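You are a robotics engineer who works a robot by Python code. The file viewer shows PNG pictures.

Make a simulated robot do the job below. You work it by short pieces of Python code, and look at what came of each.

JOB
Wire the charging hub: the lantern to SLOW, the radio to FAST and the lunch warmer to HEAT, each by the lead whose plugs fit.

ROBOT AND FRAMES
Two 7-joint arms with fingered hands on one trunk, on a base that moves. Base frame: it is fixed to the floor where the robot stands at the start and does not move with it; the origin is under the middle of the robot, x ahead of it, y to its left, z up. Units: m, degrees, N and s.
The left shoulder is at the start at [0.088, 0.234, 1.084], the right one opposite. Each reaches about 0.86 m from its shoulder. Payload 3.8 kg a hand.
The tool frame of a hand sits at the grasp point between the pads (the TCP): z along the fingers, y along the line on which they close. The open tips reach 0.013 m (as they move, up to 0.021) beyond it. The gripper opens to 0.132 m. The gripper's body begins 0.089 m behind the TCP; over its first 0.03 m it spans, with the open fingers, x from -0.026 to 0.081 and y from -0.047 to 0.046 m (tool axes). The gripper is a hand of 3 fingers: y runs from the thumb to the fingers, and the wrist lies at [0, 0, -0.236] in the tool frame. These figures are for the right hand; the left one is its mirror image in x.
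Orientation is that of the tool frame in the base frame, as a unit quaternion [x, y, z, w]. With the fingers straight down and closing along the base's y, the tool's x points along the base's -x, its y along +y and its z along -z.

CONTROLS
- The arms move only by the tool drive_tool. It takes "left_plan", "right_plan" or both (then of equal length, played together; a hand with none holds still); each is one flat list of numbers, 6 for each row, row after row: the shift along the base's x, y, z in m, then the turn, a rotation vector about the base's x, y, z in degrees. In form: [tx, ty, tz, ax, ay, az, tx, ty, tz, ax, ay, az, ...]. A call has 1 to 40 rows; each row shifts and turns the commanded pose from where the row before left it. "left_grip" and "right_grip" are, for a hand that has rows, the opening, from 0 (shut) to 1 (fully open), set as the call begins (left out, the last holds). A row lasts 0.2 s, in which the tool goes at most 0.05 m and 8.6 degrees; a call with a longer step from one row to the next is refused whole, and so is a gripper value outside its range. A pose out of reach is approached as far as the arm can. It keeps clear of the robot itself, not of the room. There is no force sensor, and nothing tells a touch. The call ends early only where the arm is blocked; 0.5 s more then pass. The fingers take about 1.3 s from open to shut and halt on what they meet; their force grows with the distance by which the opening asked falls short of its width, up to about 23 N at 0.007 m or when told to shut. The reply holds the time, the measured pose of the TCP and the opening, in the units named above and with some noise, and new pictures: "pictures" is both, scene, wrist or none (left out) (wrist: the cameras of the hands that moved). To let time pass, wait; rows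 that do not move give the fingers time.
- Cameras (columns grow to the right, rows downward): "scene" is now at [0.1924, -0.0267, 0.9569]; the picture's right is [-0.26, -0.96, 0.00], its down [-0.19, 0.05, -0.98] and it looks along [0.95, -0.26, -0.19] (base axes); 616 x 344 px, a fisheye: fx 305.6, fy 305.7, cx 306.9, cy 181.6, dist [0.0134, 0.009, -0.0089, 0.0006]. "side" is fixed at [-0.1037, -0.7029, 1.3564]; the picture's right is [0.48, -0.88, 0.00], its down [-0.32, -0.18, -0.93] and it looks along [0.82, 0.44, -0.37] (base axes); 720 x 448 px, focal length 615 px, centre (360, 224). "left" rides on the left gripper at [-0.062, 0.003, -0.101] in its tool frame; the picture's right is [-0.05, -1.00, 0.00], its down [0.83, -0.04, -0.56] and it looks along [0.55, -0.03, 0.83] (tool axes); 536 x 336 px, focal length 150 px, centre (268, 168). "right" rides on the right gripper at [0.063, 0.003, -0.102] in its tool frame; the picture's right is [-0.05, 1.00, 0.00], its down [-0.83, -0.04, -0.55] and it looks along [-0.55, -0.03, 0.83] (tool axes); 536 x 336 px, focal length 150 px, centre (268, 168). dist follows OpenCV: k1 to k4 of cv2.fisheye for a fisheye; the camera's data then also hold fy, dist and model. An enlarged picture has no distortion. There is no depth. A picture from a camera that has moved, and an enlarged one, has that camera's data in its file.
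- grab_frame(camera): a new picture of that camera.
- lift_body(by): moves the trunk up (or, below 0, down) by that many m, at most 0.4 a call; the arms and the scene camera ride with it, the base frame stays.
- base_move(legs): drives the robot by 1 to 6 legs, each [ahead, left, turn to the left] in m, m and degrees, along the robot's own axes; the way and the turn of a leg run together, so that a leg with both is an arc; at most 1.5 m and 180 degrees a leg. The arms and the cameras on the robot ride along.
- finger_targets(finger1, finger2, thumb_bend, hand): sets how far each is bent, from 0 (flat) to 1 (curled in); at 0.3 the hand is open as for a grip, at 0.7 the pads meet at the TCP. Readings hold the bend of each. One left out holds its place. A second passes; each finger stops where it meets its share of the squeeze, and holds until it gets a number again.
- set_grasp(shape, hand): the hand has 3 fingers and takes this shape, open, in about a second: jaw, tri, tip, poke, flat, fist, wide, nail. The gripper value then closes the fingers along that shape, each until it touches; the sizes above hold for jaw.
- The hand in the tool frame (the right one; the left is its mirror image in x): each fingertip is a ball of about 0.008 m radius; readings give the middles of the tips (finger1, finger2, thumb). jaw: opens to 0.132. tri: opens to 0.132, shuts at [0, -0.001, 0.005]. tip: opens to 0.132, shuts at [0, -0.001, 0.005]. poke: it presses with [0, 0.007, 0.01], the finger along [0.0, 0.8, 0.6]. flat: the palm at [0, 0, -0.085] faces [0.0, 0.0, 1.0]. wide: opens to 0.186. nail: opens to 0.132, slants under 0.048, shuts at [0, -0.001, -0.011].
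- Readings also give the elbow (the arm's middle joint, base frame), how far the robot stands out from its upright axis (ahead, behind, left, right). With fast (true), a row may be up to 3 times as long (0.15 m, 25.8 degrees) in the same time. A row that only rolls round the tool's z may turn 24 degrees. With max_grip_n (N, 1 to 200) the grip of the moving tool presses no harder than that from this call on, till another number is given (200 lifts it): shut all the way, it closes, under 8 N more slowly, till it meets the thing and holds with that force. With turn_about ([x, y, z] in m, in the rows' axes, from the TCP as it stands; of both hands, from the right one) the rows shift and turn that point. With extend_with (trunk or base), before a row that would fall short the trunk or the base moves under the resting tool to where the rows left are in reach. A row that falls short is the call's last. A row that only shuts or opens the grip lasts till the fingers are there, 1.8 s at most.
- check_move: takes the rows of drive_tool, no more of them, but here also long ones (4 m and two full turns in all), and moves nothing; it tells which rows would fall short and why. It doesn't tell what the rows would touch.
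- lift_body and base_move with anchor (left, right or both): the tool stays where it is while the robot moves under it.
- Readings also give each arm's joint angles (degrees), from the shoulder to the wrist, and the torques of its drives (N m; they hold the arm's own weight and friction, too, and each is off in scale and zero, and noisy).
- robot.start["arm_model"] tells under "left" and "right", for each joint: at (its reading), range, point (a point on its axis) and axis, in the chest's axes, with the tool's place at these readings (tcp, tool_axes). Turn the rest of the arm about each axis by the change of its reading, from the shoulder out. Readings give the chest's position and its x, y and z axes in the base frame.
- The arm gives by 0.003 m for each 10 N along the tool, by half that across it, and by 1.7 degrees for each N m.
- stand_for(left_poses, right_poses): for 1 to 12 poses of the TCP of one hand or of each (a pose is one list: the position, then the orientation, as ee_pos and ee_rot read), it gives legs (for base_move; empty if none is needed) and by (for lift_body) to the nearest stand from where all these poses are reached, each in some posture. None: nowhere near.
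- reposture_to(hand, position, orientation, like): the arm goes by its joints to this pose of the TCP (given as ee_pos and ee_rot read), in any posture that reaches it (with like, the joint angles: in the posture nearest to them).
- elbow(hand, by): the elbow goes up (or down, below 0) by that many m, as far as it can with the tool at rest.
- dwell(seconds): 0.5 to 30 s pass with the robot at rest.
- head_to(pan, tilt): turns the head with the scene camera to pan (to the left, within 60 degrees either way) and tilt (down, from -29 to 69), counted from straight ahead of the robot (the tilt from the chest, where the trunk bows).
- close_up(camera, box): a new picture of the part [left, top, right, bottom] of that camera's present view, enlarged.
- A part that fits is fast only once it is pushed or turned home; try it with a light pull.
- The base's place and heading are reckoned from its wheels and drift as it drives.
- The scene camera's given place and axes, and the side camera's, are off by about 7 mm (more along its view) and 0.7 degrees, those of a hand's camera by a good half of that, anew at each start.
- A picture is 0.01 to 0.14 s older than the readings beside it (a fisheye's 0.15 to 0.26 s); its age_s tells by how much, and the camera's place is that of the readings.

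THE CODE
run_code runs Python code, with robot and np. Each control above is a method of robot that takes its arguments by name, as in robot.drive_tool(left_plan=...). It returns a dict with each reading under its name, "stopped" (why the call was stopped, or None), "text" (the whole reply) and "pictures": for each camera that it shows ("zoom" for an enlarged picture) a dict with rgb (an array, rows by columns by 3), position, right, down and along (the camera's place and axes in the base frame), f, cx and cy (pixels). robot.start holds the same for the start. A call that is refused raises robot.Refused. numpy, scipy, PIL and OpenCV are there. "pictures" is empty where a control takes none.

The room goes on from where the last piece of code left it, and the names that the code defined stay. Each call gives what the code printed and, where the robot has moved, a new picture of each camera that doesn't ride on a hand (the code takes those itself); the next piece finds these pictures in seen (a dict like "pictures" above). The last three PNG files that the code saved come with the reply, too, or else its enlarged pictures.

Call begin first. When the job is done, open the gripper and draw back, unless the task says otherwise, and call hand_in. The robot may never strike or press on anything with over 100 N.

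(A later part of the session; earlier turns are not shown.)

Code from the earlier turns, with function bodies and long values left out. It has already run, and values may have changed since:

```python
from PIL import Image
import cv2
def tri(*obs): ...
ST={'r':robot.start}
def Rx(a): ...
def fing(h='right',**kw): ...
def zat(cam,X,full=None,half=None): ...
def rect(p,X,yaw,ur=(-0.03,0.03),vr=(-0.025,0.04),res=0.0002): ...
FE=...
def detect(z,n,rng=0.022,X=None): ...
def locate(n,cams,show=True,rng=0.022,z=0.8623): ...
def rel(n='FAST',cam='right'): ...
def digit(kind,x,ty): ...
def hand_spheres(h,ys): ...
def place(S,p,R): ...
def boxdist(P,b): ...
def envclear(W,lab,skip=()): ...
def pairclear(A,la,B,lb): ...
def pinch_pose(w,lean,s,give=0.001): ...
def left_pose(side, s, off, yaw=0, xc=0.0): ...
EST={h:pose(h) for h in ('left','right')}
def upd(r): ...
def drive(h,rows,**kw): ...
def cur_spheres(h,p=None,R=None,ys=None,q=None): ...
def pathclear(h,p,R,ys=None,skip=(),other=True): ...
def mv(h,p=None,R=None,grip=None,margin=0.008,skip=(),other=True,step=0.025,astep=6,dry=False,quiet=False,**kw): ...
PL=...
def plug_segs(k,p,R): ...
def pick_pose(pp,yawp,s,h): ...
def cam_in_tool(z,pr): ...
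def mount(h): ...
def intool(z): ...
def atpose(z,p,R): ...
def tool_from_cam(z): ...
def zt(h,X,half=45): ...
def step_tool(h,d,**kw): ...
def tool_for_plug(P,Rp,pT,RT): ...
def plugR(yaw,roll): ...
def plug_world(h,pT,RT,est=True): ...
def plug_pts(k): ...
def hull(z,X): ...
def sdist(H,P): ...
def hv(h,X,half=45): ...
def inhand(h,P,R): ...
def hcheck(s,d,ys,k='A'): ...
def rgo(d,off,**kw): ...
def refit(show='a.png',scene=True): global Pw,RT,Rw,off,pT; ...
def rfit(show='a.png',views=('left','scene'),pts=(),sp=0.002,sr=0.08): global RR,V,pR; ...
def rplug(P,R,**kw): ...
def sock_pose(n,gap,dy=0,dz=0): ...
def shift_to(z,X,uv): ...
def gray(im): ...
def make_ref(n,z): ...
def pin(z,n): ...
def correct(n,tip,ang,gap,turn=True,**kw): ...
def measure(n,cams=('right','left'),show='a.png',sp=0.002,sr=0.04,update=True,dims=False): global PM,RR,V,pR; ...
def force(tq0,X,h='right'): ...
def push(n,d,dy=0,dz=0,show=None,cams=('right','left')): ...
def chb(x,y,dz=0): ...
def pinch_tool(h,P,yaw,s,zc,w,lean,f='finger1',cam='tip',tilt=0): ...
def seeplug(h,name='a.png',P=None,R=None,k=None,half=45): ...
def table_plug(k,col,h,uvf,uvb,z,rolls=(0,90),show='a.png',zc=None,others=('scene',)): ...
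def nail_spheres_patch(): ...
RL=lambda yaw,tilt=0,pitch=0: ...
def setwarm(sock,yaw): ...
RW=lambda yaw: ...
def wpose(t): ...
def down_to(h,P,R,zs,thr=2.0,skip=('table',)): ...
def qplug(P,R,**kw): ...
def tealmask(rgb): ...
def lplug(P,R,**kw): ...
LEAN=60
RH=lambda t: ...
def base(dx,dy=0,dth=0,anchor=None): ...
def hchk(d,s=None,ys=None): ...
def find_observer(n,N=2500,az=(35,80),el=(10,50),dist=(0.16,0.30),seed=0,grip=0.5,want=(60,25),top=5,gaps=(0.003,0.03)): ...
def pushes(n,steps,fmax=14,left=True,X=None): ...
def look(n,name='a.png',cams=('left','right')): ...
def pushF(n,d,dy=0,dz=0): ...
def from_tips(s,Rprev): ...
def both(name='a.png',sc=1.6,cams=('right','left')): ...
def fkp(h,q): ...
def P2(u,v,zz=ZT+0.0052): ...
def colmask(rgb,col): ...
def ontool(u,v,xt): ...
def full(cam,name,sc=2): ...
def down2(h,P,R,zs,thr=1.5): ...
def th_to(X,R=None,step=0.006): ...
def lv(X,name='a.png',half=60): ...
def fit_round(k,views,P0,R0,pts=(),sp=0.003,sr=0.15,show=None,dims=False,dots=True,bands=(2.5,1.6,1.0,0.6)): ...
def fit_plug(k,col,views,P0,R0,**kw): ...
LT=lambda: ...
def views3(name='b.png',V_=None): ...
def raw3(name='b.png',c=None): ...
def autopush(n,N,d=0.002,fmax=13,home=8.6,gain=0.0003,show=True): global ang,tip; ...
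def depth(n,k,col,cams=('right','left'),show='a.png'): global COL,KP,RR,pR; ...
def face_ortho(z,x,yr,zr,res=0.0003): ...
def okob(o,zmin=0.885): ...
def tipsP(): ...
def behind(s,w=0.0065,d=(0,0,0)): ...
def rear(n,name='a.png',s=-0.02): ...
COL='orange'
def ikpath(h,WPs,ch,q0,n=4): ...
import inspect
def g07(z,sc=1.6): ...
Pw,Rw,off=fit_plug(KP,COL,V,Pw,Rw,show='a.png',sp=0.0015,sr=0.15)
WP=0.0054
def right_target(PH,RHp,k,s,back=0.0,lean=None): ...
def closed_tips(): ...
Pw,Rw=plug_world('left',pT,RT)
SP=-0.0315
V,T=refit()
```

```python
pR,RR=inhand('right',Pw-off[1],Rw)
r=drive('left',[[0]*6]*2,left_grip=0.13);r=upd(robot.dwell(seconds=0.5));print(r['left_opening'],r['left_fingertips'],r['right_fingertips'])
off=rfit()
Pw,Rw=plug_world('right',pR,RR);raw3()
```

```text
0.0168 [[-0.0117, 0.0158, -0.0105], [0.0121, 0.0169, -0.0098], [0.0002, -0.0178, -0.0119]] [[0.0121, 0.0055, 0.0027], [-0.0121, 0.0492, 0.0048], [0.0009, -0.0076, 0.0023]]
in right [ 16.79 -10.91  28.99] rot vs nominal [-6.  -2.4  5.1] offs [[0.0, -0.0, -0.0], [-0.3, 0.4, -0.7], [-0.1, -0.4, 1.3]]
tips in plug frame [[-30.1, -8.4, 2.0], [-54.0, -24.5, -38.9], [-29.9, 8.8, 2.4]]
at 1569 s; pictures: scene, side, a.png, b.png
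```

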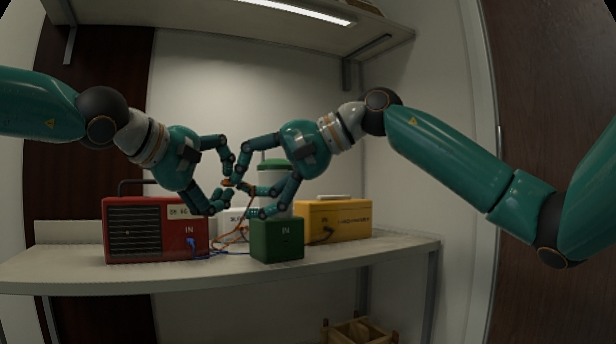

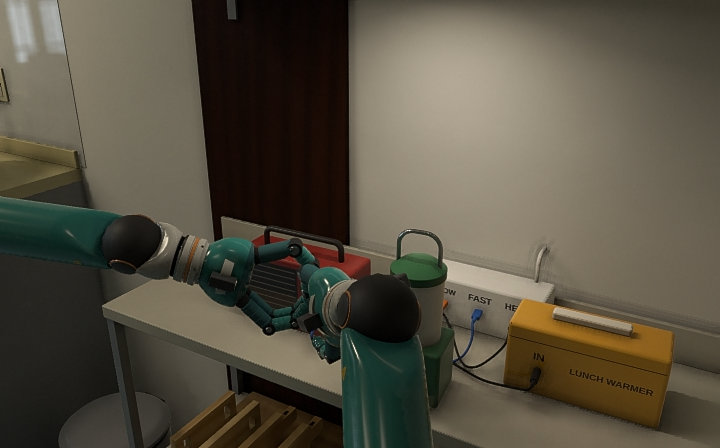

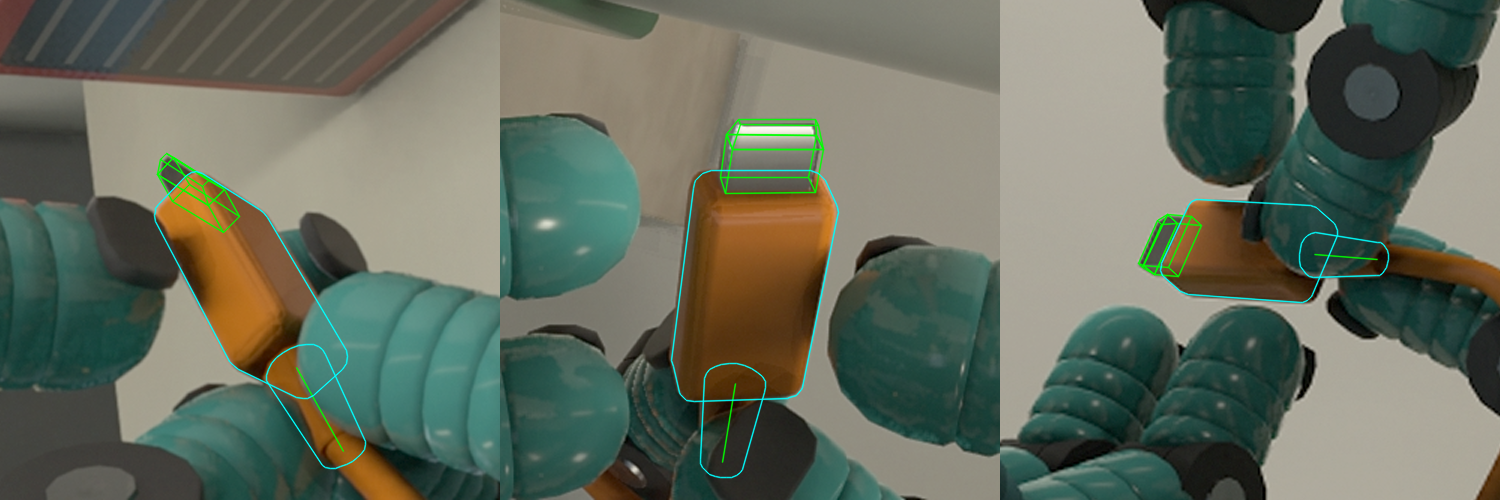

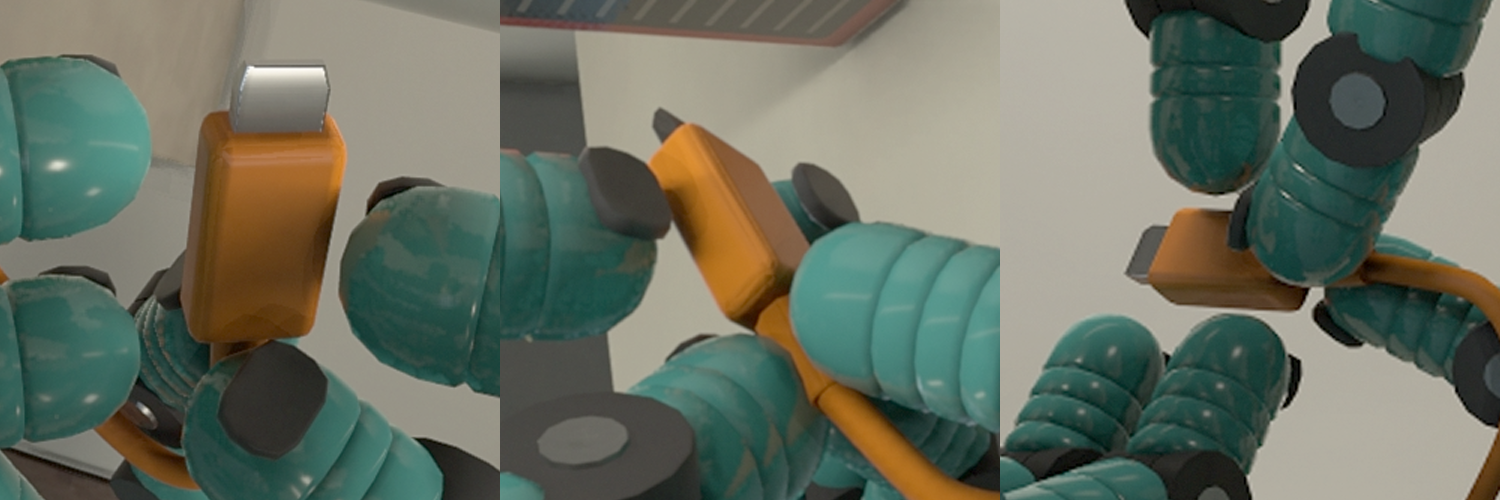

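```python
r=drive('left',[[0]*6]*2,left_grip=0.34)
p,R=EST['left'];mv('left',p-R.apply([0,0,0.035])+Rw.apply([0.008,0,0]),R,other=False,step=0.012)
r=upd(robot.dwell(seconds=0.5))
KP='C';RR=RR*Rx(-90)
def rfit(show='a.png',views=('left','scene'),pts=(),sp=0.002,sr=0.08):
    global pR,RR,V
    Pw,Rw=plug_world('right',pR,RR);c=Pw+Rw.apply([-0.008,0,0])
    V=[(hv('right',c),0)]+([(hv('left',c),0.0012)] if 'left' in views else [])+([(zat('scene',c,half=26),0.0015)] if 'scene' in views else [])
    Pw,Rw,off=fit_plug(KP,COL,V,Pw,Rw,show=show,sp=sp,sr=sr)
    pR,RR=inhand('right',Pw,Rw);p0,R0,_,_=pinch_pose(WP,LEAN,SP)
    print('in right',(pR*1000).round(2),'rot vs nominal',(Rx(90)*R0*RR).as_rotvec(degrees=True).round(1),'offs',(np.array(off)*1000).round(1).tolist())
    print('tips in plug frame',(RR.inv().apply(np.array(ST['r']['right_fingertips'])-pR)*1000).round(1).tolist())
    return off
off=rfit()
Ps,Rs=sock_pose('lant',0.02);Pt,Rt_=tool_for_plug(Ps,Rs,pR,RR);Pt0,_=tool_for_plug(*sock_pose('lant',-0.0065),pR,RR)
print(Pt,Rt_.as_matrix().round(2))
for b in [(-0.165,-0.158),(-0.10,-0.22),(-0.13,-0.2),(-0.16,-0.24)]:
    print(b);ikpath('right',[EST['right'],(Pt+[-0.02,0,0.06],Rt_),(Pt,Rt_),(Pt0,Rt_)],chb(*b),ST['r']['right_joint angles'],n=10)
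for P_ in (Pt,Pt0):
    W,lab,q=cur_spheres('right',P_,Rt_,[0.008,0.049,0.008]);print({k:(round(v[0]*1000,1),v[1]) for k,v in envclear(W,lab,()).items() if v[0]<0.03})
    W,lab,q=cur_spheres('right',P_,Rt_,[0.008,0.022,0.008]);print({k:(round(v[0]*1000,1),v[1]) for k,v in envclear(W,lab,()).items() if v[0]<0.03})
```

```text
left [ 0.478  -0.2987  0.982 ] err [ 0.2  1.4 -0.3] [-0.   0.1  0. ] open 0.0469 q [111, 44, -78, 90, -126, 18, 41] {}
in right [ 16.48 -11.15  29.6 ] rot vs nominal [-2.3 -3.6 -1.9] offs [[0.0, -0.0, -0.0], [-1.0, 0.0, -0.4], [0.1, 0.2, 1.1]]
tips in plug frame [[-30.7, -2.2, -8.5], [-54.4, 38.7, -24.9], [-30.3, -2.5, 8.7]]
[ 0.4609 -0.4496  0.865 ] [[ 0.42 -0.41  0.81]
 [-0.61  0.53  0.59]
 [-0.67 -0.74 -0.03]]
(-0.165, -0.158)
    [ 0.441 -0.45   0.925] [ 31.  38.  20. 107. -91.  44.  -2.] err 0.0 elbow [-0.02 -0.58  0.81]
    [ 0.461 -0.45   0.865] [ 32.  32.  19.  97. -86.  44. -16.] err 0.0 elbow [-0.02 -0.56  0.79]
    [ 0.487 -0.448  0.865] [ 37.  32.  17.  92. -86.  45. -18.] err 0.1 elbow [ 0.01 -0.55  0.8 ]
(-0.1, -0.22)
    [ 0.441 -0.45   0.925] [  22.   32.   17.  125. -106.   42.   11.] err 0.0 elbow [-0.01 -0.63  0.79]
    [ 0.461 -0.45   0.865] [ 22.  28.  14. 116. -98.  38.  -5.] err 0.0 elbow [-0.01 -0.61  0.78]
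    [ 0.487 -0.448  0.865] [ 26.  29.  12. 111. -98.  38.  -5.] err 0.0 elbow [ 0.01 -0.61  0.78]
(-0.13, -0.2)
    [ 0.441 -0.45   0.925] [  26.   34.   18.  118. -101.   43.    7.] err 0.0 elbow [-0.01 -0.61  0.8 ]
    [ 0.461 -0.45   0.865] [ 27.  29.  15. 108. -94.  40.  -9.] err 0.0 elbow [-0.02 -0.59  0.78]
    [ 0.487 -0.448  0.865] [ 31.  30.  14. 103. -94.  40. -10.] err 0.0 elbow [ 0.01 -0.59  0.79]
(-0.16, -0.24)
    [ 0.441 -0.45   0.925] [  33.   31.   12.  116. -110.   41.   12.] err 0.0 elbow [-0.01 -0.63  0.79]
    [ 0.461 -0.45   0.865] [  32.   29.    9.  106. -101.   36.   -4.] err 0.0 elbow [-0.01 -0.62  0.78]
    [ 0.487 -0.448  0.865] [  37.   29.    8.  100. -100.   36.   -6.] err 0.1 elbow [ 0.01 -0.61  0.79]
{}
{}
{'table': (np.float64(18.2), 'f1'), 'lbase': (np.float64(20.1), 'th'), 'ltop': (np.float64(21.1), 'th')}
{'table': (np.float64(18.2), 'f1'), 'lbase': (np.float64(20.1), 'th'), 'ltop': (np.float64(21.1), 'th')}
at 1571 s; pictures: scene, side, a.png
```

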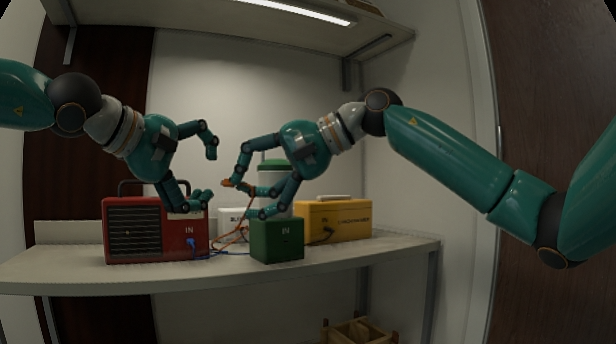

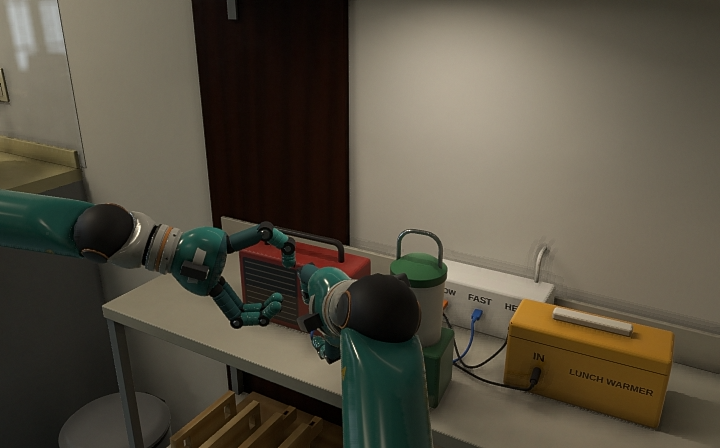

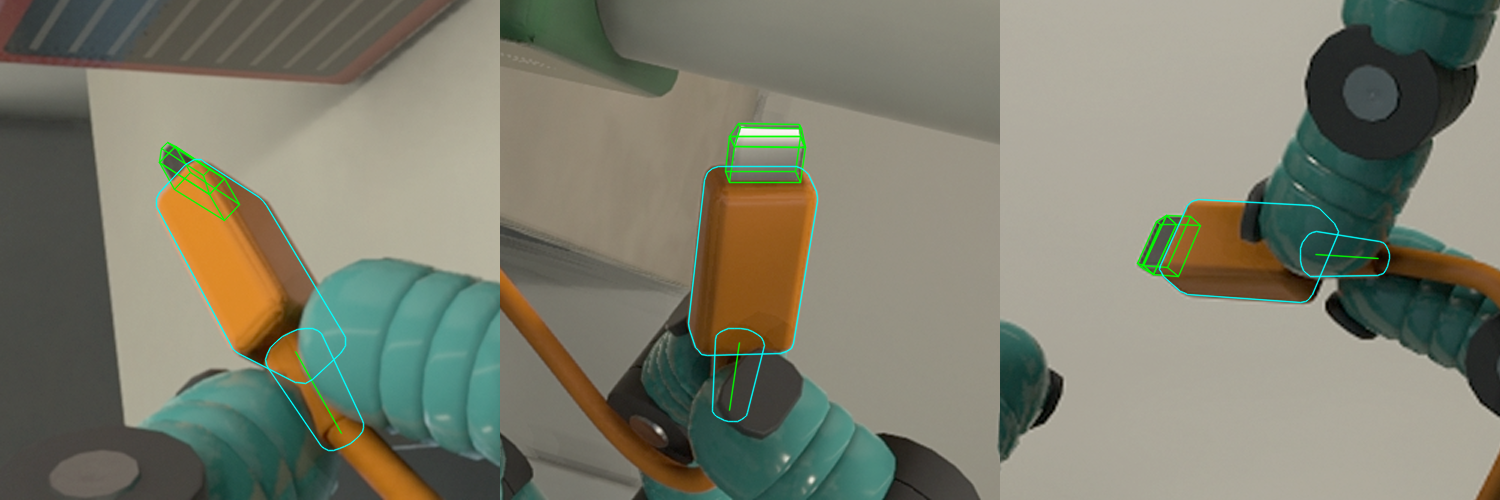

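```python
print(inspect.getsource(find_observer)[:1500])
m=mount('left') if callable(mount) else None
print({k:np.round(m[k],3) for k in ('position','along','right','down')})
```

```text
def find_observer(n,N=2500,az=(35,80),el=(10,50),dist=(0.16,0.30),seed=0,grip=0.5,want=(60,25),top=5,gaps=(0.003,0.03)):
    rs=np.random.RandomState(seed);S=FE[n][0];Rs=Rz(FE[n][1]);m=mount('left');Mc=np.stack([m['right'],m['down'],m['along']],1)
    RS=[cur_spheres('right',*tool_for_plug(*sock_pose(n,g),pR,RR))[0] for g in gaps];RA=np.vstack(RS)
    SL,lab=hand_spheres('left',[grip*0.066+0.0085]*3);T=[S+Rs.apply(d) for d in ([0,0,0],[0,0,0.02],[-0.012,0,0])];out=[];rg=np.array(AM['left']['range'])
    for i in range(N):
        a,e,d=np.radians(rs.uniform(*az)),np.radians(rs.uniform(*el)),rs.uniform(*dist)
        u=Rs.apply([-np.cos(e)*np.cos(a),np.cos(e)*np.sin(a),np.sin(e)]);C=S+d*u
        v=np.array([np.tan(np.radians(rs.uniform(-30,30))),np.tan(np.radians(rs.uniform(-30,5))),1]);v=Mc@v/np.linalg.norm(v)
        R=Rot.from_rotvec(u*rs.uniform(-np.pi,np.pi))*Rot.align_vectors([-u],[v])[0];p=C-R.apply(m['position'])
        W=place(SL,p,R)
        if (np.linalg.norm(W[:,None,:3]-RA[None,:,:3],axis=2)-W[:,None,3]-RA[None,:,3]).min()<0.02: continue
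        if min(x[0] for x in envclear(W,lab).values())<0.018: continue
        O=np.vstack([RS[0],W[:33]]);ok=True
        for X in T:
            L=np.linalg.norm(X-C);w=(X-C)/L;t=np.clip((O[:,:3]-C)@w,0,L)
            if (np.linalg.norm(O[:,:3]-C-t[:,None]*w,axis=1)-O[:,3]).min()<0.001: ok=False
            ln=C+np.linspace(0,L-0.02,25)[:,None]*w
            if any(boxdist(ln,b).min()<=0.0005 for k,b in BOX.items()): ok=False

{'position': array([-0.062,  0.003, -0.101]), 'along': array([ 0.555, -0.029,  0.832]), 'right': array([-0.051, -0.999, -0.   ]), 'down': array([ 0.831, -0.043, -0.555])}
at 1571 s; pictures: none, as the robot has not moved
```

```python
Pw,Rw=plug_world('right',pR,RR);print(Pw,Rw.as_euler('ZYX',degrees=True))
rplug((0.475,-0.36,0.955),plugR(22,-35),step=0.012,astep=5,margin=0.004)
rplug((0.475,-0.425,0.90),plugR(8,-5),step=0.014,astep=5)
r=upd(robot.set_grasp(shape='jaw',hand='left'))
rplug(*sock_pose('lant',0.035,0,0.003),step=0.012,astep=4)
r=upd(robot.dwell(seconds=0.5));print(r['right_fingertips'],r['right_joint torques'])
Pw,Rw=plug_world('right',pR,RR)
Image.fromarray(g07(zat('scene',(0.52,-0.42,0.88),half=60),1.4)).save('b.png')
Image.fromarray(g07(zat('side',(0.54,-0.40,0.87),half=110),1.4)).save('c.png')
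Image.fromarray(g07(hv('right',Pw,60),1.8)).save('a.png')
```

```text
[ 0.4961 -0.3239  0.9736] [ 33.7486  -2.7785 -59.0738]
right [ 0.4415 -0.3702  0.9585] err [0.5 0.3 1.1] [-0.   0.2  0.1] open 0.0025 q [46, 51, 8, 109, -97, 59, -12] {'other': (24, 'th/th', 0.0)}
right [ 0.4402 -0.4307  0.9023] err [ 0.5 -2.2 -1.3] [-0.   0.3  0.1] open 0.0025 q [32, 37, 18, 105, -90, 47, -8] {}
right [ 0.4468 -0.4504  0.8672] err [ 0.8  0.3 -0.8] [ 0.1 -0.3 -0.1] open 0.0026 q [30, 32, 20, 100, -87, 45, -15] {}
[[0.0121, 0.0055, 0.0027], [-0.0121, 0.0492, 0.0048], [0.0009, -0.0076, 0.0023]] [8.4, 8.85, 2.93, 5.89, 0.55, -0.47, 0.08]
at 1578 s; pictures: scene, side, b.png, c.png, a.png
```

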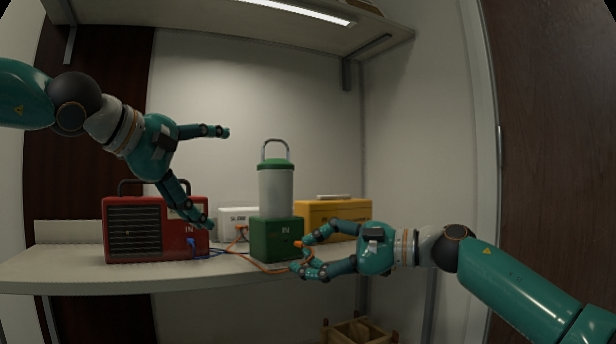

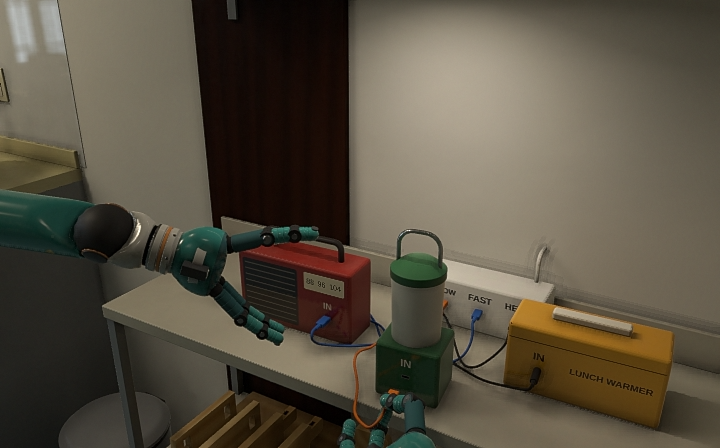

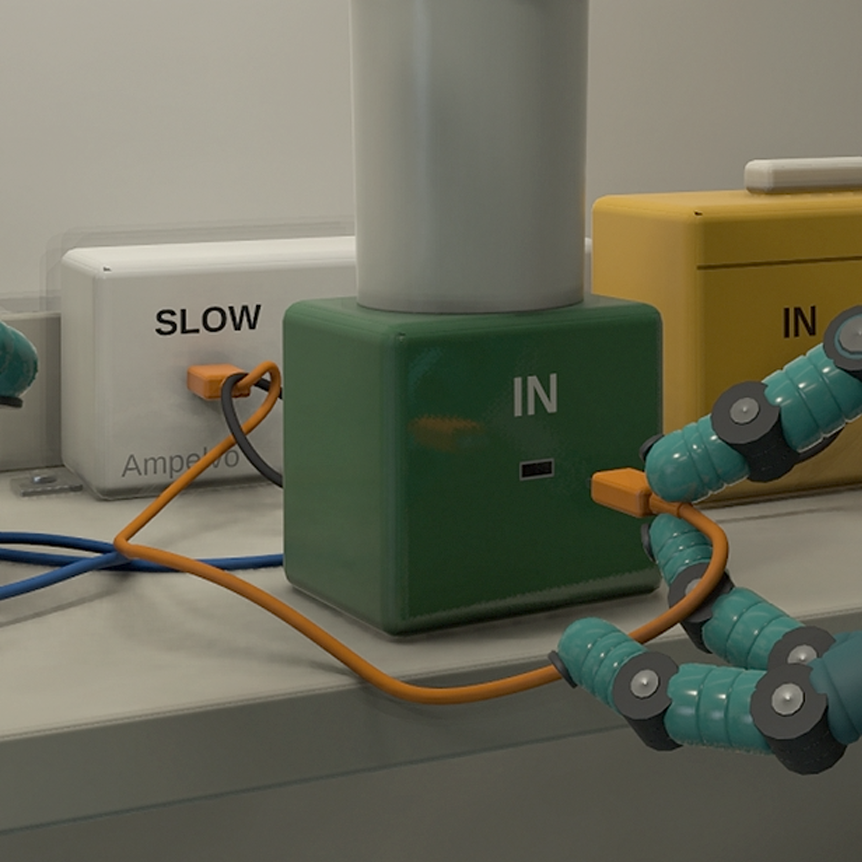

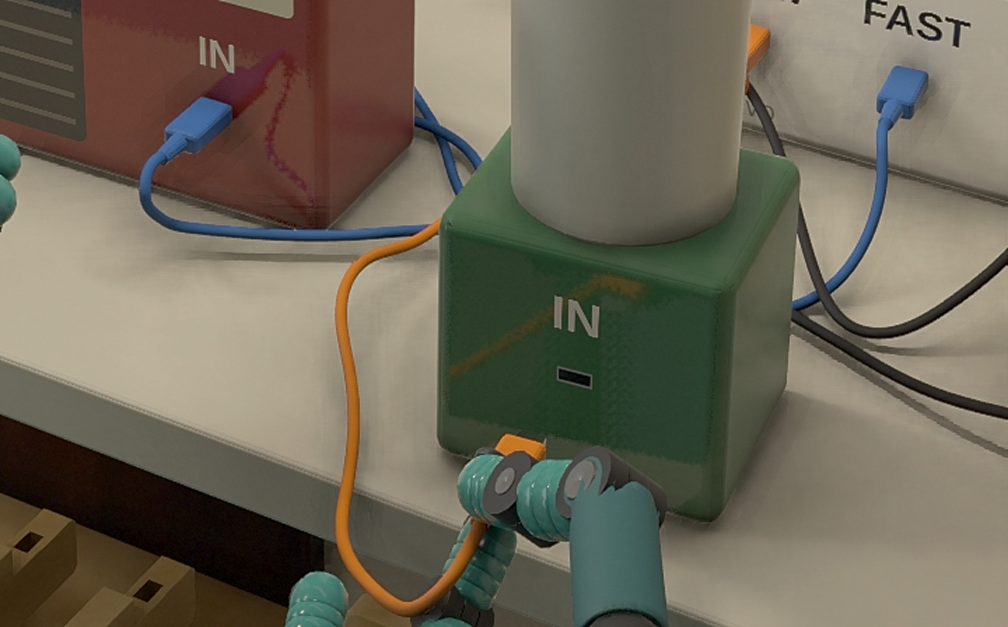

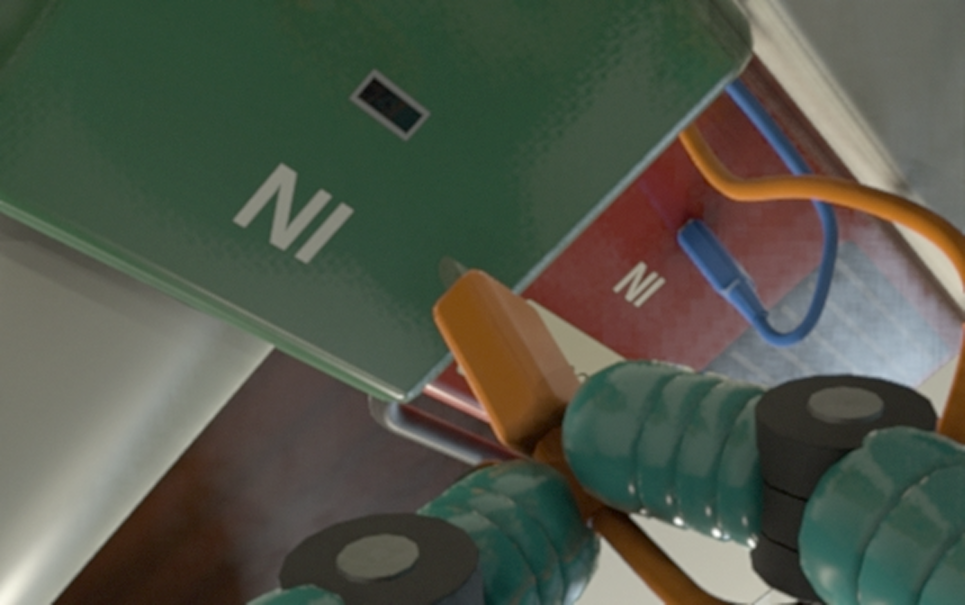

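```python
OB=find_observer('lant',N=3000,az=(45,85),el=(15,55),dist=(0.13,0.24),want=(68,35),top=0)
OB2=[o for o in OB if okob(o)];print(len(OB),len(OB2))
for o in OB2[:6]:
    print(round(o[0],3),o[1].round(3),'z',o[2].apply([0,0,1]).round(2),'x',o[2].apply([1,0,0]).round(2),o[3].round(),'az/el/d',round(o[4]),round(o[5]),round(o[6],3))
    mv('left',o[1],o[2],grip=0.5,dry=True)
print(EST['left'][0],EST['left'][1].as_matrix().round(2))
```

```text
466 115
0.207 [ 0.482 -0.439  0.946] z [ 0.5  -0.8  -0.34] x [-0.85 -0.52 -0.03] [ 113.   18.  -78.   65. -132.   19.   40.] az/el/d 77 43 0.174
NOT MOVED left {'lbase': (24, 'f1', 1.0), 'ltop': (17, 'th', 0.64), 'other': (12, 'f2/th', 1.0)} every row is in reach
0.212 [ 0.452 -0.426  0.929] z [ 0.41 -0.61 -0.68] x [-0.61 -0.73  0.3 ] [ 120.   15.  -77.   60. -103.   44.   45.] az/el/d 64 38 0.189
NOT MOVED left {'ltop': (9, 'th', 0.73), 'other': (23, 'f1/f2', 1.0)} every row is in reach
0.223 [ 0.472 -0.406  0.951] z [ 0.61 -0.69 -0.39] x [-0.76 -0.65 -0.02] [ 108.   21.  -69.   77. -146.   38.   51.] az/el/d 71 38 0.209
NOT MOVED left {'ltop': (19, 'th', 0.78)} every row is in reach
0.229 [ 0.448 -0.404  0.939] z [ 0.45 -0.62 -0.64] x [-0.59 -0.75  0.3 ] [ 117.   20.  -74.   71. -114.   46.   55.] az/el/d 65 35 0.213
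NOT MOVED left {'ltop': (12, 'th', 0.89)} every row is in reach
0.247 [ 0.473 -0.377  0.942] z [ 0.63 -0.59 -0.5 ] x [-0.64 -0.76  0.11] [ 109.   22.  -69.   80. -141.   48.   59.] az/el/d 71 32 0.229
NOT MOVED left {'ltop': (9, 'th', 1.0)} every row is in reach
0.253 [ 0.463 -0.39   0.945] z [ 0.45 -0.64 -0.62] x [-0.26 -0.76  0.6 ] [ 111.   20.  -64.   71. -117.   49.   73.] az/el/d 66 29 0.22
NOT MOVED left {'ltop': (18, 'th', 1.0)} every row is in reach
[ 0.4779 -0.2997  0.9822] [[-0.85 -0.19  0.49]
 [-0.53  0.27 -0.81]
 [ 0.02 -0.94 -0.33]]
at 1578 s; pictures: scene, side
```

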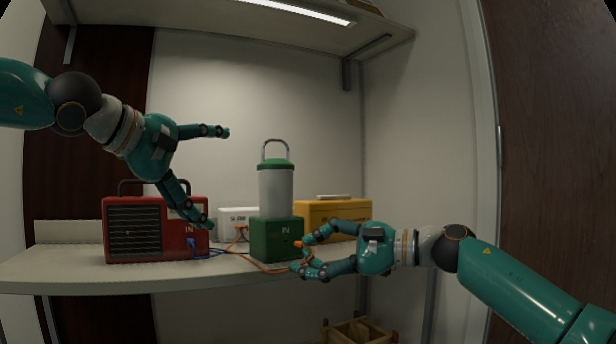

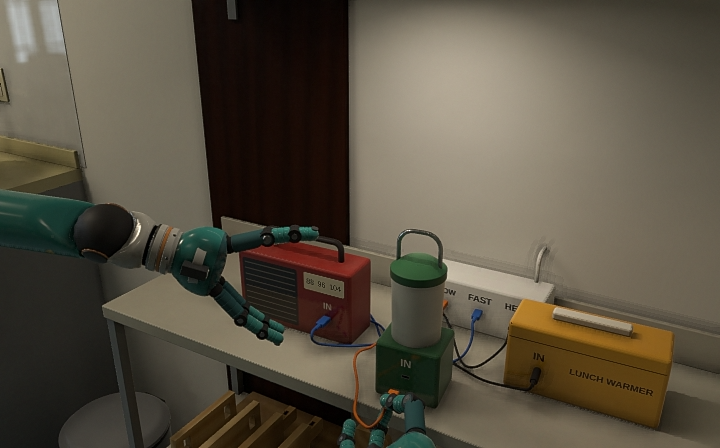

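```python
drive('left',[[0]*6],left_grip=0.5,max_grip_n=200)
mv('left',OB2[2][1],OB2[2][2],grip=0.5,step=0.018)
r=upd(robot.dwell(seconds=0.5))
obs=[]
for h in ('right','left'):
    z=hv(h,FE['lant'][0]+[0,0,0.008]);uv,s,o=detect(z,'lant');print(h,uv,round(s,2),np.round(o,4));obs.append((z,*uv))
zs=zat('scene',FE['lant'][0],half=26);uv,s,o=detect(zs,'lant');print(uv,s,np.round(o,4))
print(tri(*obs),tri(*obs,(zs,*uv)))
Image.fromarray(np.hstack([cv2.resize(rect(z,FE['lant'][0],FE['lant'][1],(-0.05,0.05),(-0.045,0.045)),None,fx=1,fy=1) for z in (obs[0][0],obs[1][0],zs)])).save('b.png')
look('lant')
```

```text
left [ 0.4712 -0.4055  0.9527] err [-1.2  0.4  1.9] [-0.1 -0.1 -0.2] open 0.0659 q [109, 21, -71, 77, -146, 38, 52] {}
right [301.3394 144.0811] 0.83 [-0.0023  0.0007]
left [238.0176 167.2218] 0.47 [ 0.0038 -0.0022]
[319.8064 302.0221] 0.8388720750808716 [ 0.002  -0.0006]
(array([ 0.5212, -0.4456,  0.862 ]), array([0.0006, 0.0006])) (array([ 0.5208, -0.4466,  0.8615]), array([0.0008, 0.0009, 0.0008]))
at 1582 s; pictures: scene, side, b.png, a.png
```

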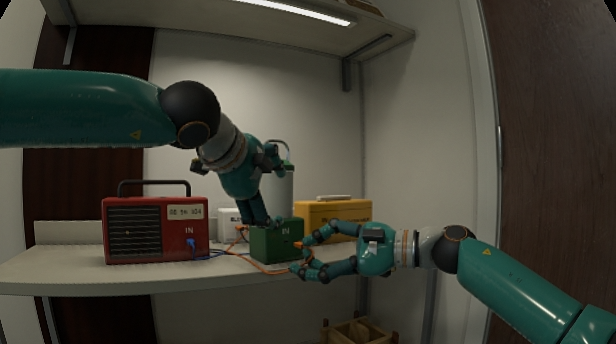

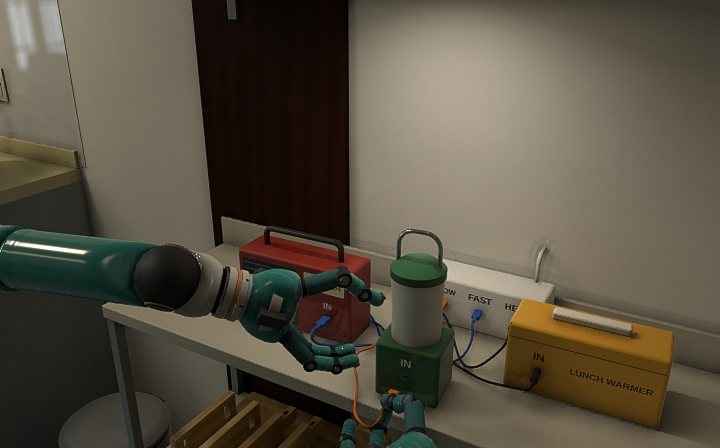

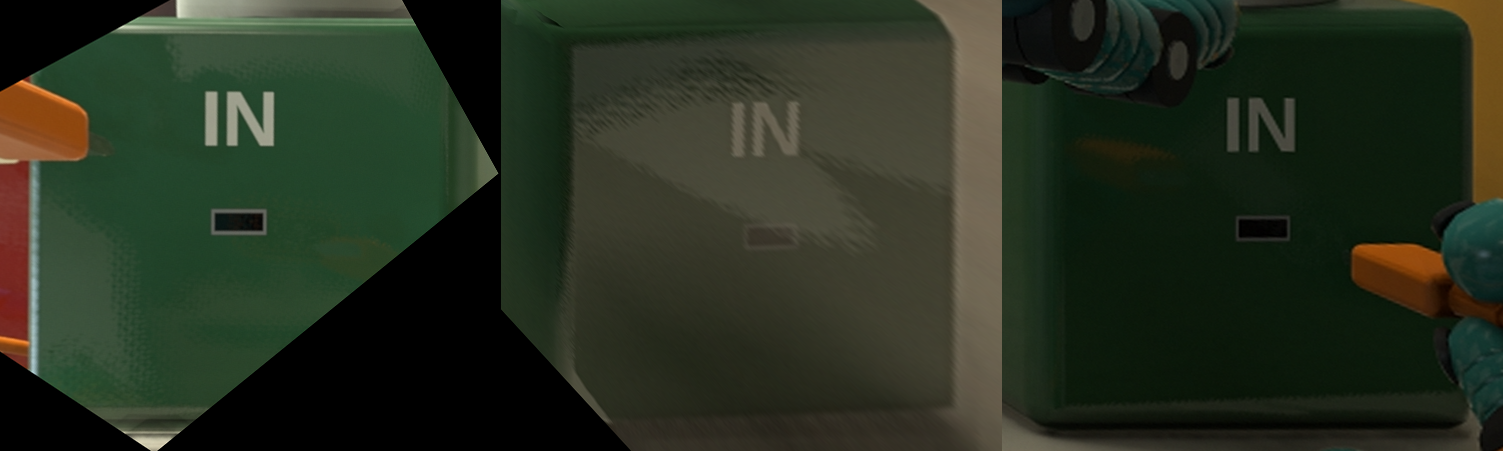

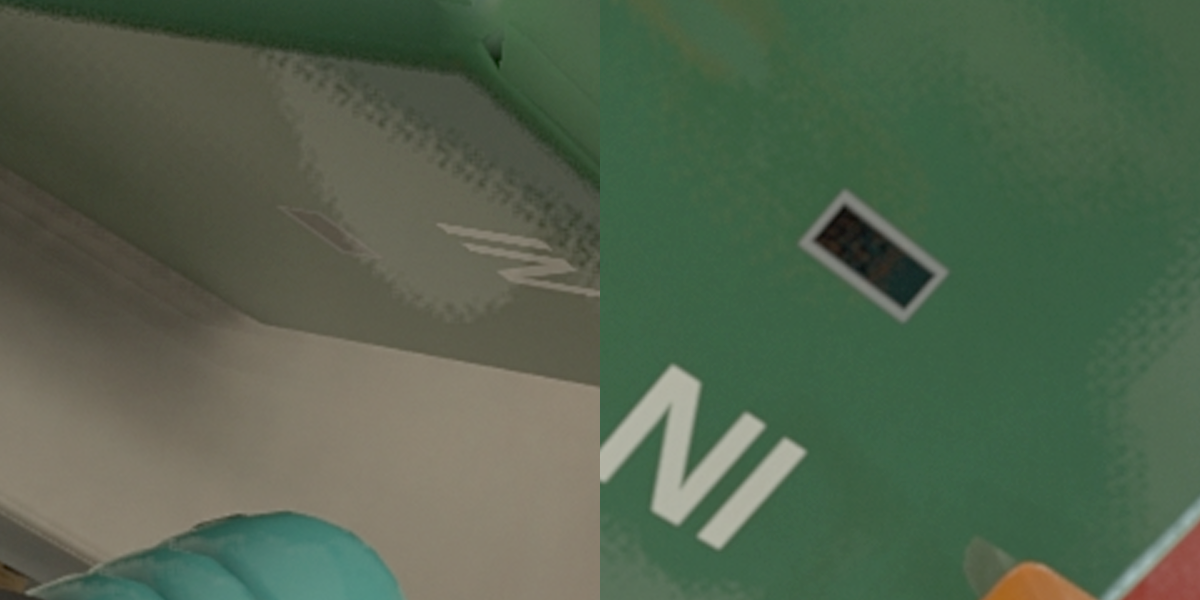

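```python
FE['lant']=[np.array([0.5211,-0.4461,0.8617]),4.6]
make_ref('lant',hv('right',FE['lant'][0]+[0,0,0.012]))
rplug(*sock_pose('lant',0.012),step=0.008,astep=2)
r=upd(robot.dwell(seconds=0.5))
tip,ang=measure('lant',cams=('right','left','scene'),sp=0.003,sr=0.08);tipsP()
```

```text
ref lant 0.88 [ 0.4 -0.5  0.2]
right [ 0.4672 -0.4481  0.8655] err [-0.   1.2  0.1] [ 0.  -0.4 -0.1] open 0.0026 q [34, 32, 19, 95, -86, 46, -18] {}
   right pin 0.97 [ 0.1 -0.1  0. ]   left pin 0.88 [-0.6  0.1 -0.5]   scene pin 0.98 [0.5 0.9 0.3]
tip (in, left, up) mm [-11.57   0.8    0.19] roll,pitch,yaw [-3.7 -0.5  0.4] | in hand [ 16.2 -11.   30.1] turned [-3.7 -0.3  0.4] | tq [8.77, 8.31, 2.91, 5.95, 0.58, -0.46, 0.09]
   tips in plug frame [[-31.0, -2.0, -8.5], [-54.5, 40.0, -22.0], [-30.6, -3.4, 8.6]]
at 1584 s; pictures: scene, side, a.png
```

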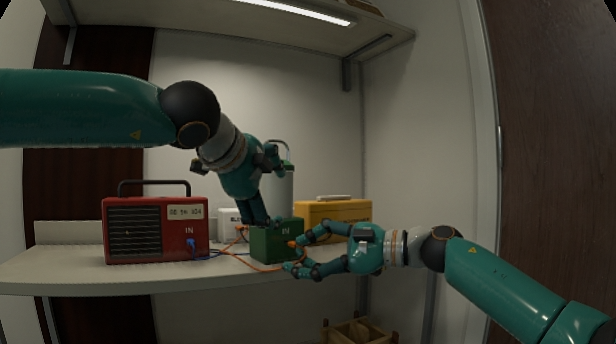

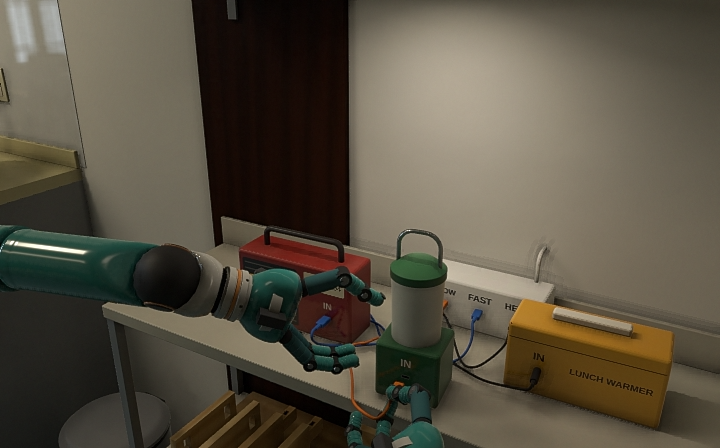

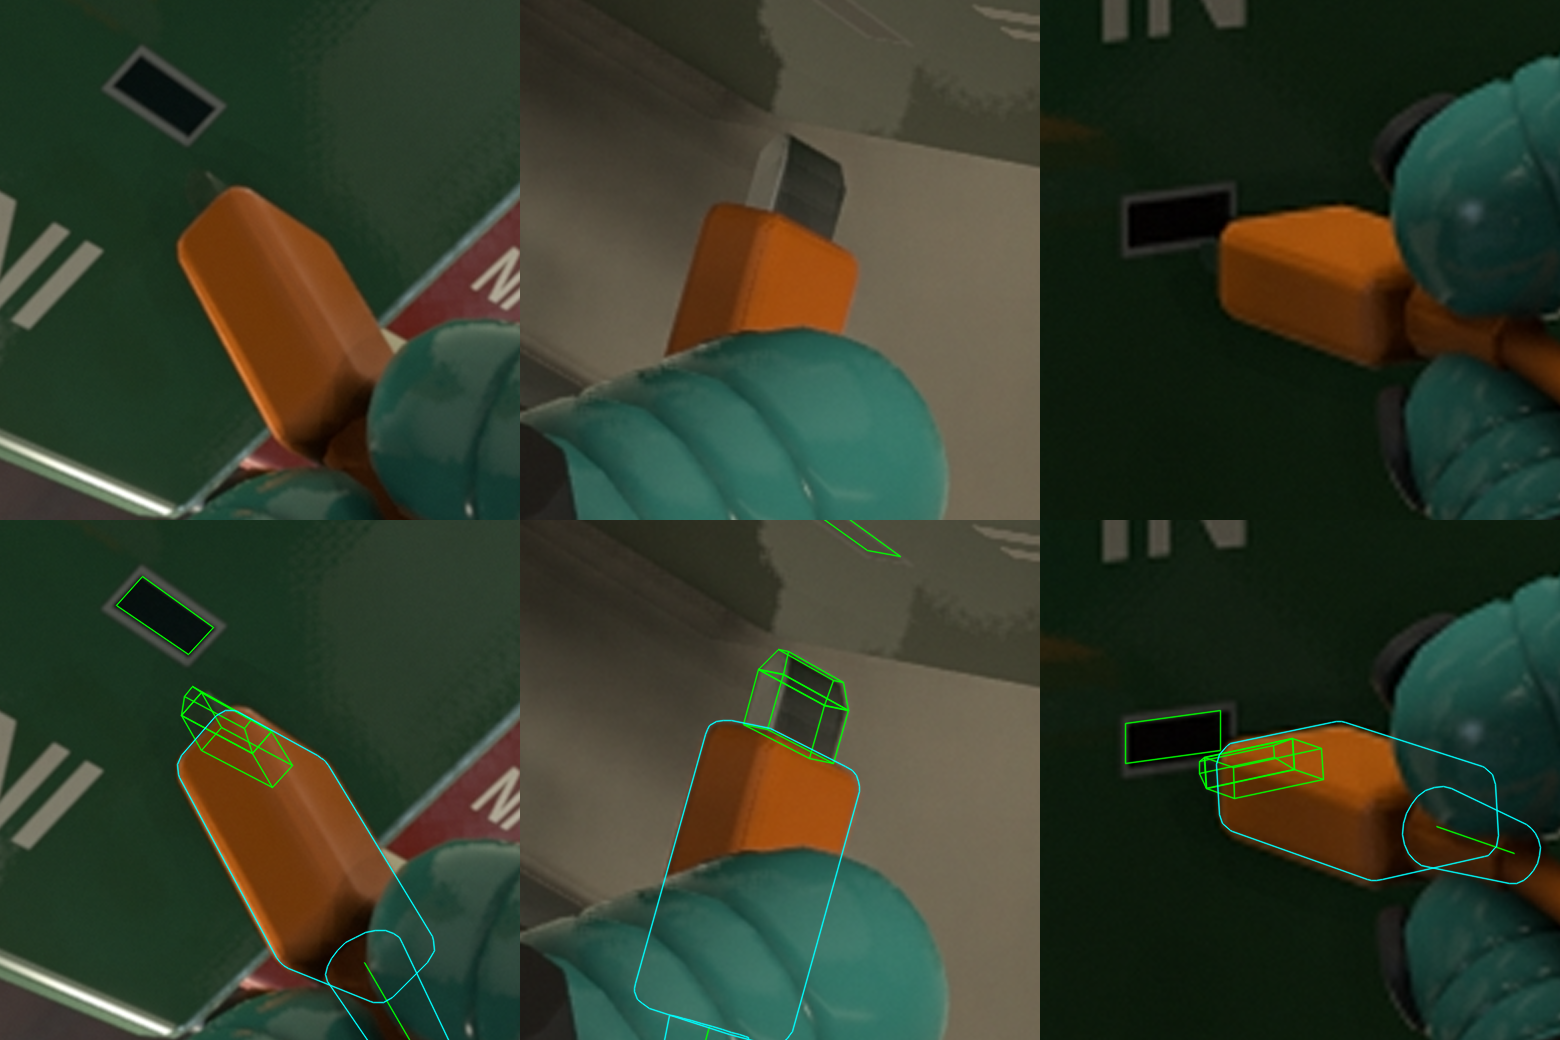

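```python
p,R=EST['left'];mv('left',p+[-0.004,0,0.004],R,grip=0.74)
r=upd(robot.dwell(seconds=0.5))
PLC=dict(PL['C'])
tip,ang=measure('lant',cams=('right','left','scene'),sp=0.003,sr=0.08,show=None)
tip,ang=measure('lant',cams=('right','left','scene'),sp=0.003,sr=0.08,dims=True,update=False);tipsP()
PLD=dict(PL['C']);PL['C']=dict(PLC)
```

```text
left [ 0.4673 -0.4062  0.9546] err [-0.7 -0.4 -0.8] [-0.1 -0.1 -0.1] open 0.0897 q [109, 22, -71, 78, -146, 38, 53] {'ltop': (25, 'th', 0.0)}
   right pin 0.97 [ 0.1 -0.1 -0. ]   left pin 0.89 [-0.9  0.3 -1. ]   scene pin 0.92 [0.5 0.9 0.3]
tip (in, left, up) mm [-11.68   0.7    0.11] roll,pitch,yaw [-4.1 -0.2 -0.3] | in hand [ 16.2 -10.9  30. ] turned [-0.4  0.3 -0.6] | tq [9.35, 8.61, 2.8, 5.82, 0.58, -0.46, 0.07]
   right pin 0.97 [ 0.1 -0.1 -0. ]   left pin 0.89 [-0.9  0.3 -1. ]   scene pin 0.92 [0.5 0.9 0.3]
dims {'L': np.float64(23.18), 'W': np.float64(12.29), 'T': np.float64(7.84)} bias [-0.02  0.05 -0.15]
tip (in, left, up) mm [-11.76   0.5   -0.  ] roll,pitch,yaw [-2.2  0.  -0.7] | in hand [ 16.3 -10.9  29.9] turned [ 1.9  0.3 -0.4] | tq [9.35, 8.61, 2.8, 5.82, 0.58, -0.46, 0.07]
   tips in plug frame [[-30.9, -2.2, -8.7], [-54.8, 39.6, -22.0], [-30.4, -3.8, 8.5]]
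at 1585 s; pictures: scene, side, a.png
```

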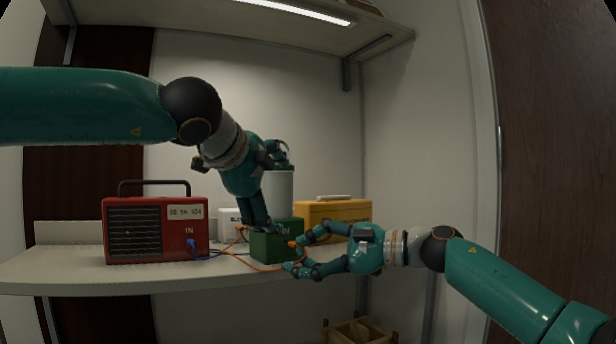

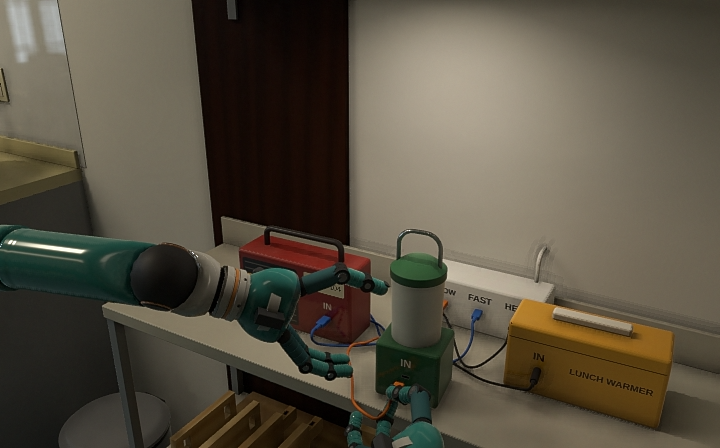

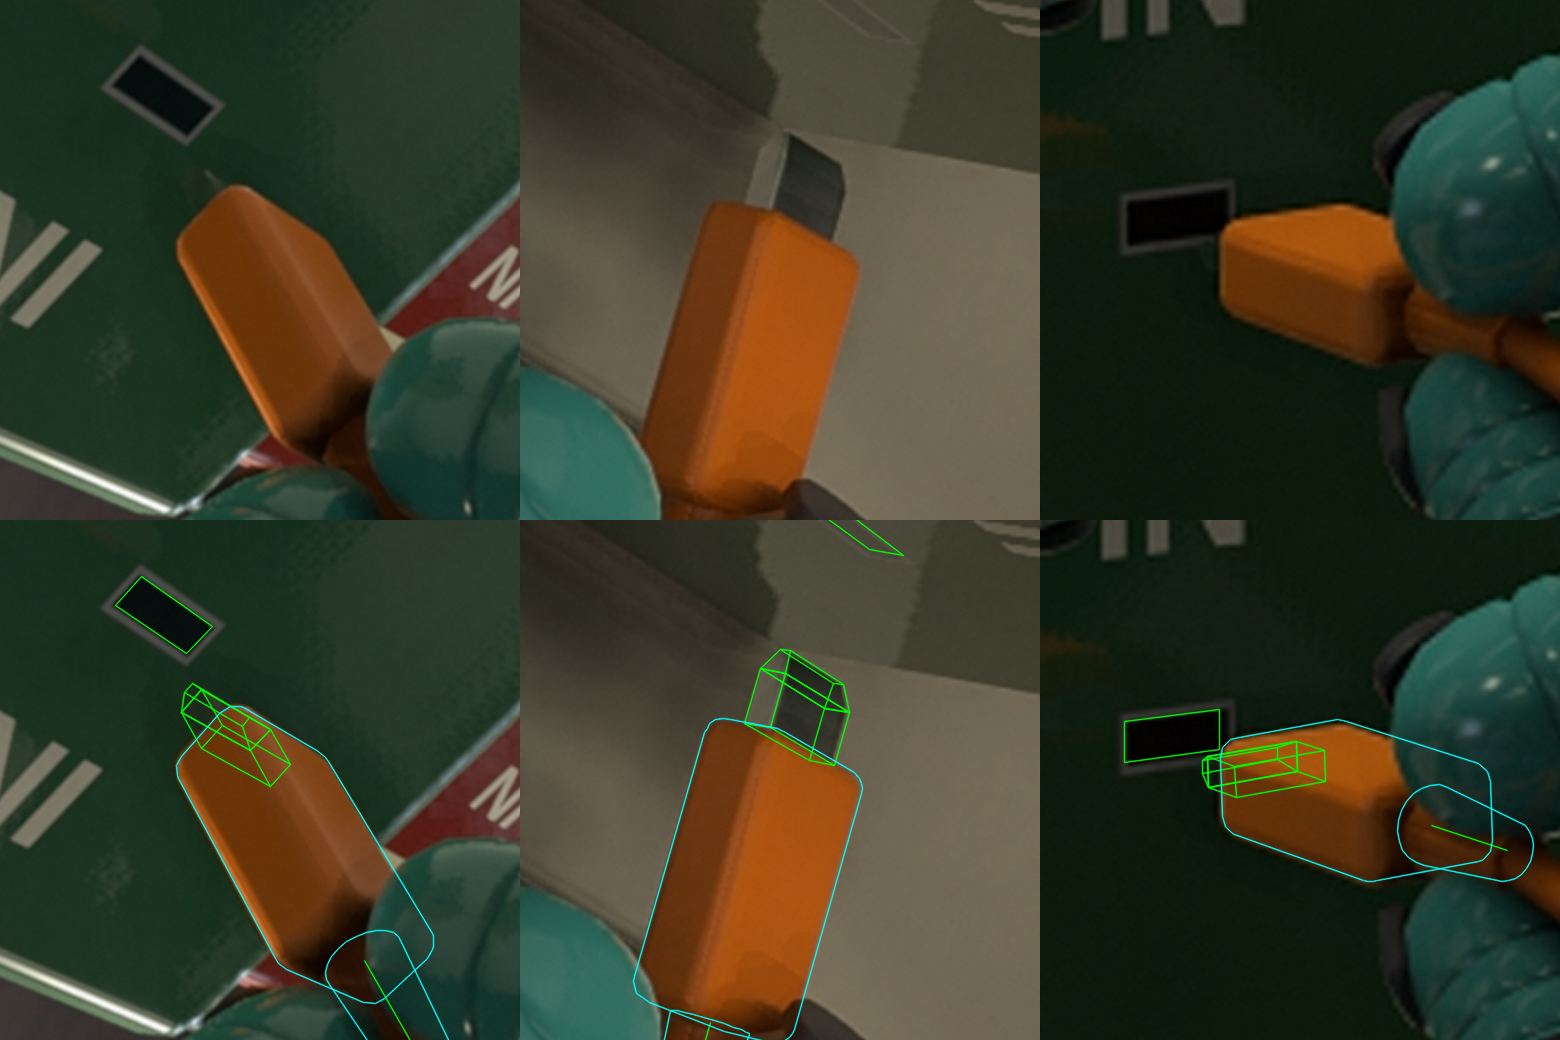

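```python
PL['C'].update(L=0.0233,W=0.0123,T=0.00775)
tip,ang=measure('lant',cams=('right','left','scene'),show=None)
correct('lant',tip,ang,0.004);r=upd(robot.dwell(seconds=0.5))
tip,ang=measure('lant',cams=('right','left','scene'),show=None)
correct('lant',tip,ang*0.7,0.0012);r=upd(robot.dwell(seconds=0.5))
tip,ang=measure('lant',cams=('right','left','scene'));tipsP()
TQ0=np.array(r['right_joint torques'])
```

```text
right pin 0.97 [ 0.1 -0.1 -0. ]   left pin 0.89 [-0.9  0.3 -1. ]   scene pin 0.92 [0.5 0.9 0.3]
tip (in, left, up) mm [-11.72   0.54   0.02] roll,pitch,yaw [-3.  -0.  -0.6] | in hand [ 16.3 -10.9  29.9] turned [ 1.1  0.2 -0.4] | tq [9.35, 8.61, 2.8, 5.82, 0.58, -0.46, 0.07]
   right pin 0.95 [-0.3  0.2  0.1]   left pin 0.84 [-0.8  0.3 -1. ]   scene pin 0.92 [0.4 0.8 0.2]
tip (in, left, up) mm [-4.62  0.37  0.29] roll,pitch,yaw [ 1.3 -0.7  1.5] | in hand [ 16.4 -10.9  29.6] turned [ 1.3 -0.7  1.4] | tq [9.22, 8.87, 2.68, 6.05, 0.61, -0.42, 0.07]
   right pin 0.96 [ 0.2 -0.1 -0.2]   left pin 0.82 [-0.9  0.3 -1. ]   scene pin 0.92 [0.5 0.9 0.3]
tip (in, left, up) mm [-0.98 -0.01  0.14] roll,pitch,yaw [ 0.7 -0.9  1.3] | in hand [ 16.1 -10.9  29.6] turned [ 0.3 -0.7  0.9] | tq [9.52, 8.6, 2.87, 5.63, 0.59, -0.43, 0.05]
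   tips in plug frame [[-30.7, -1.5, -8.1], [-53.5, 40.4, -22.9], [-30.0, -2.3, 9.2]]
at 1587 s; pictures: scene, side, a.png
```

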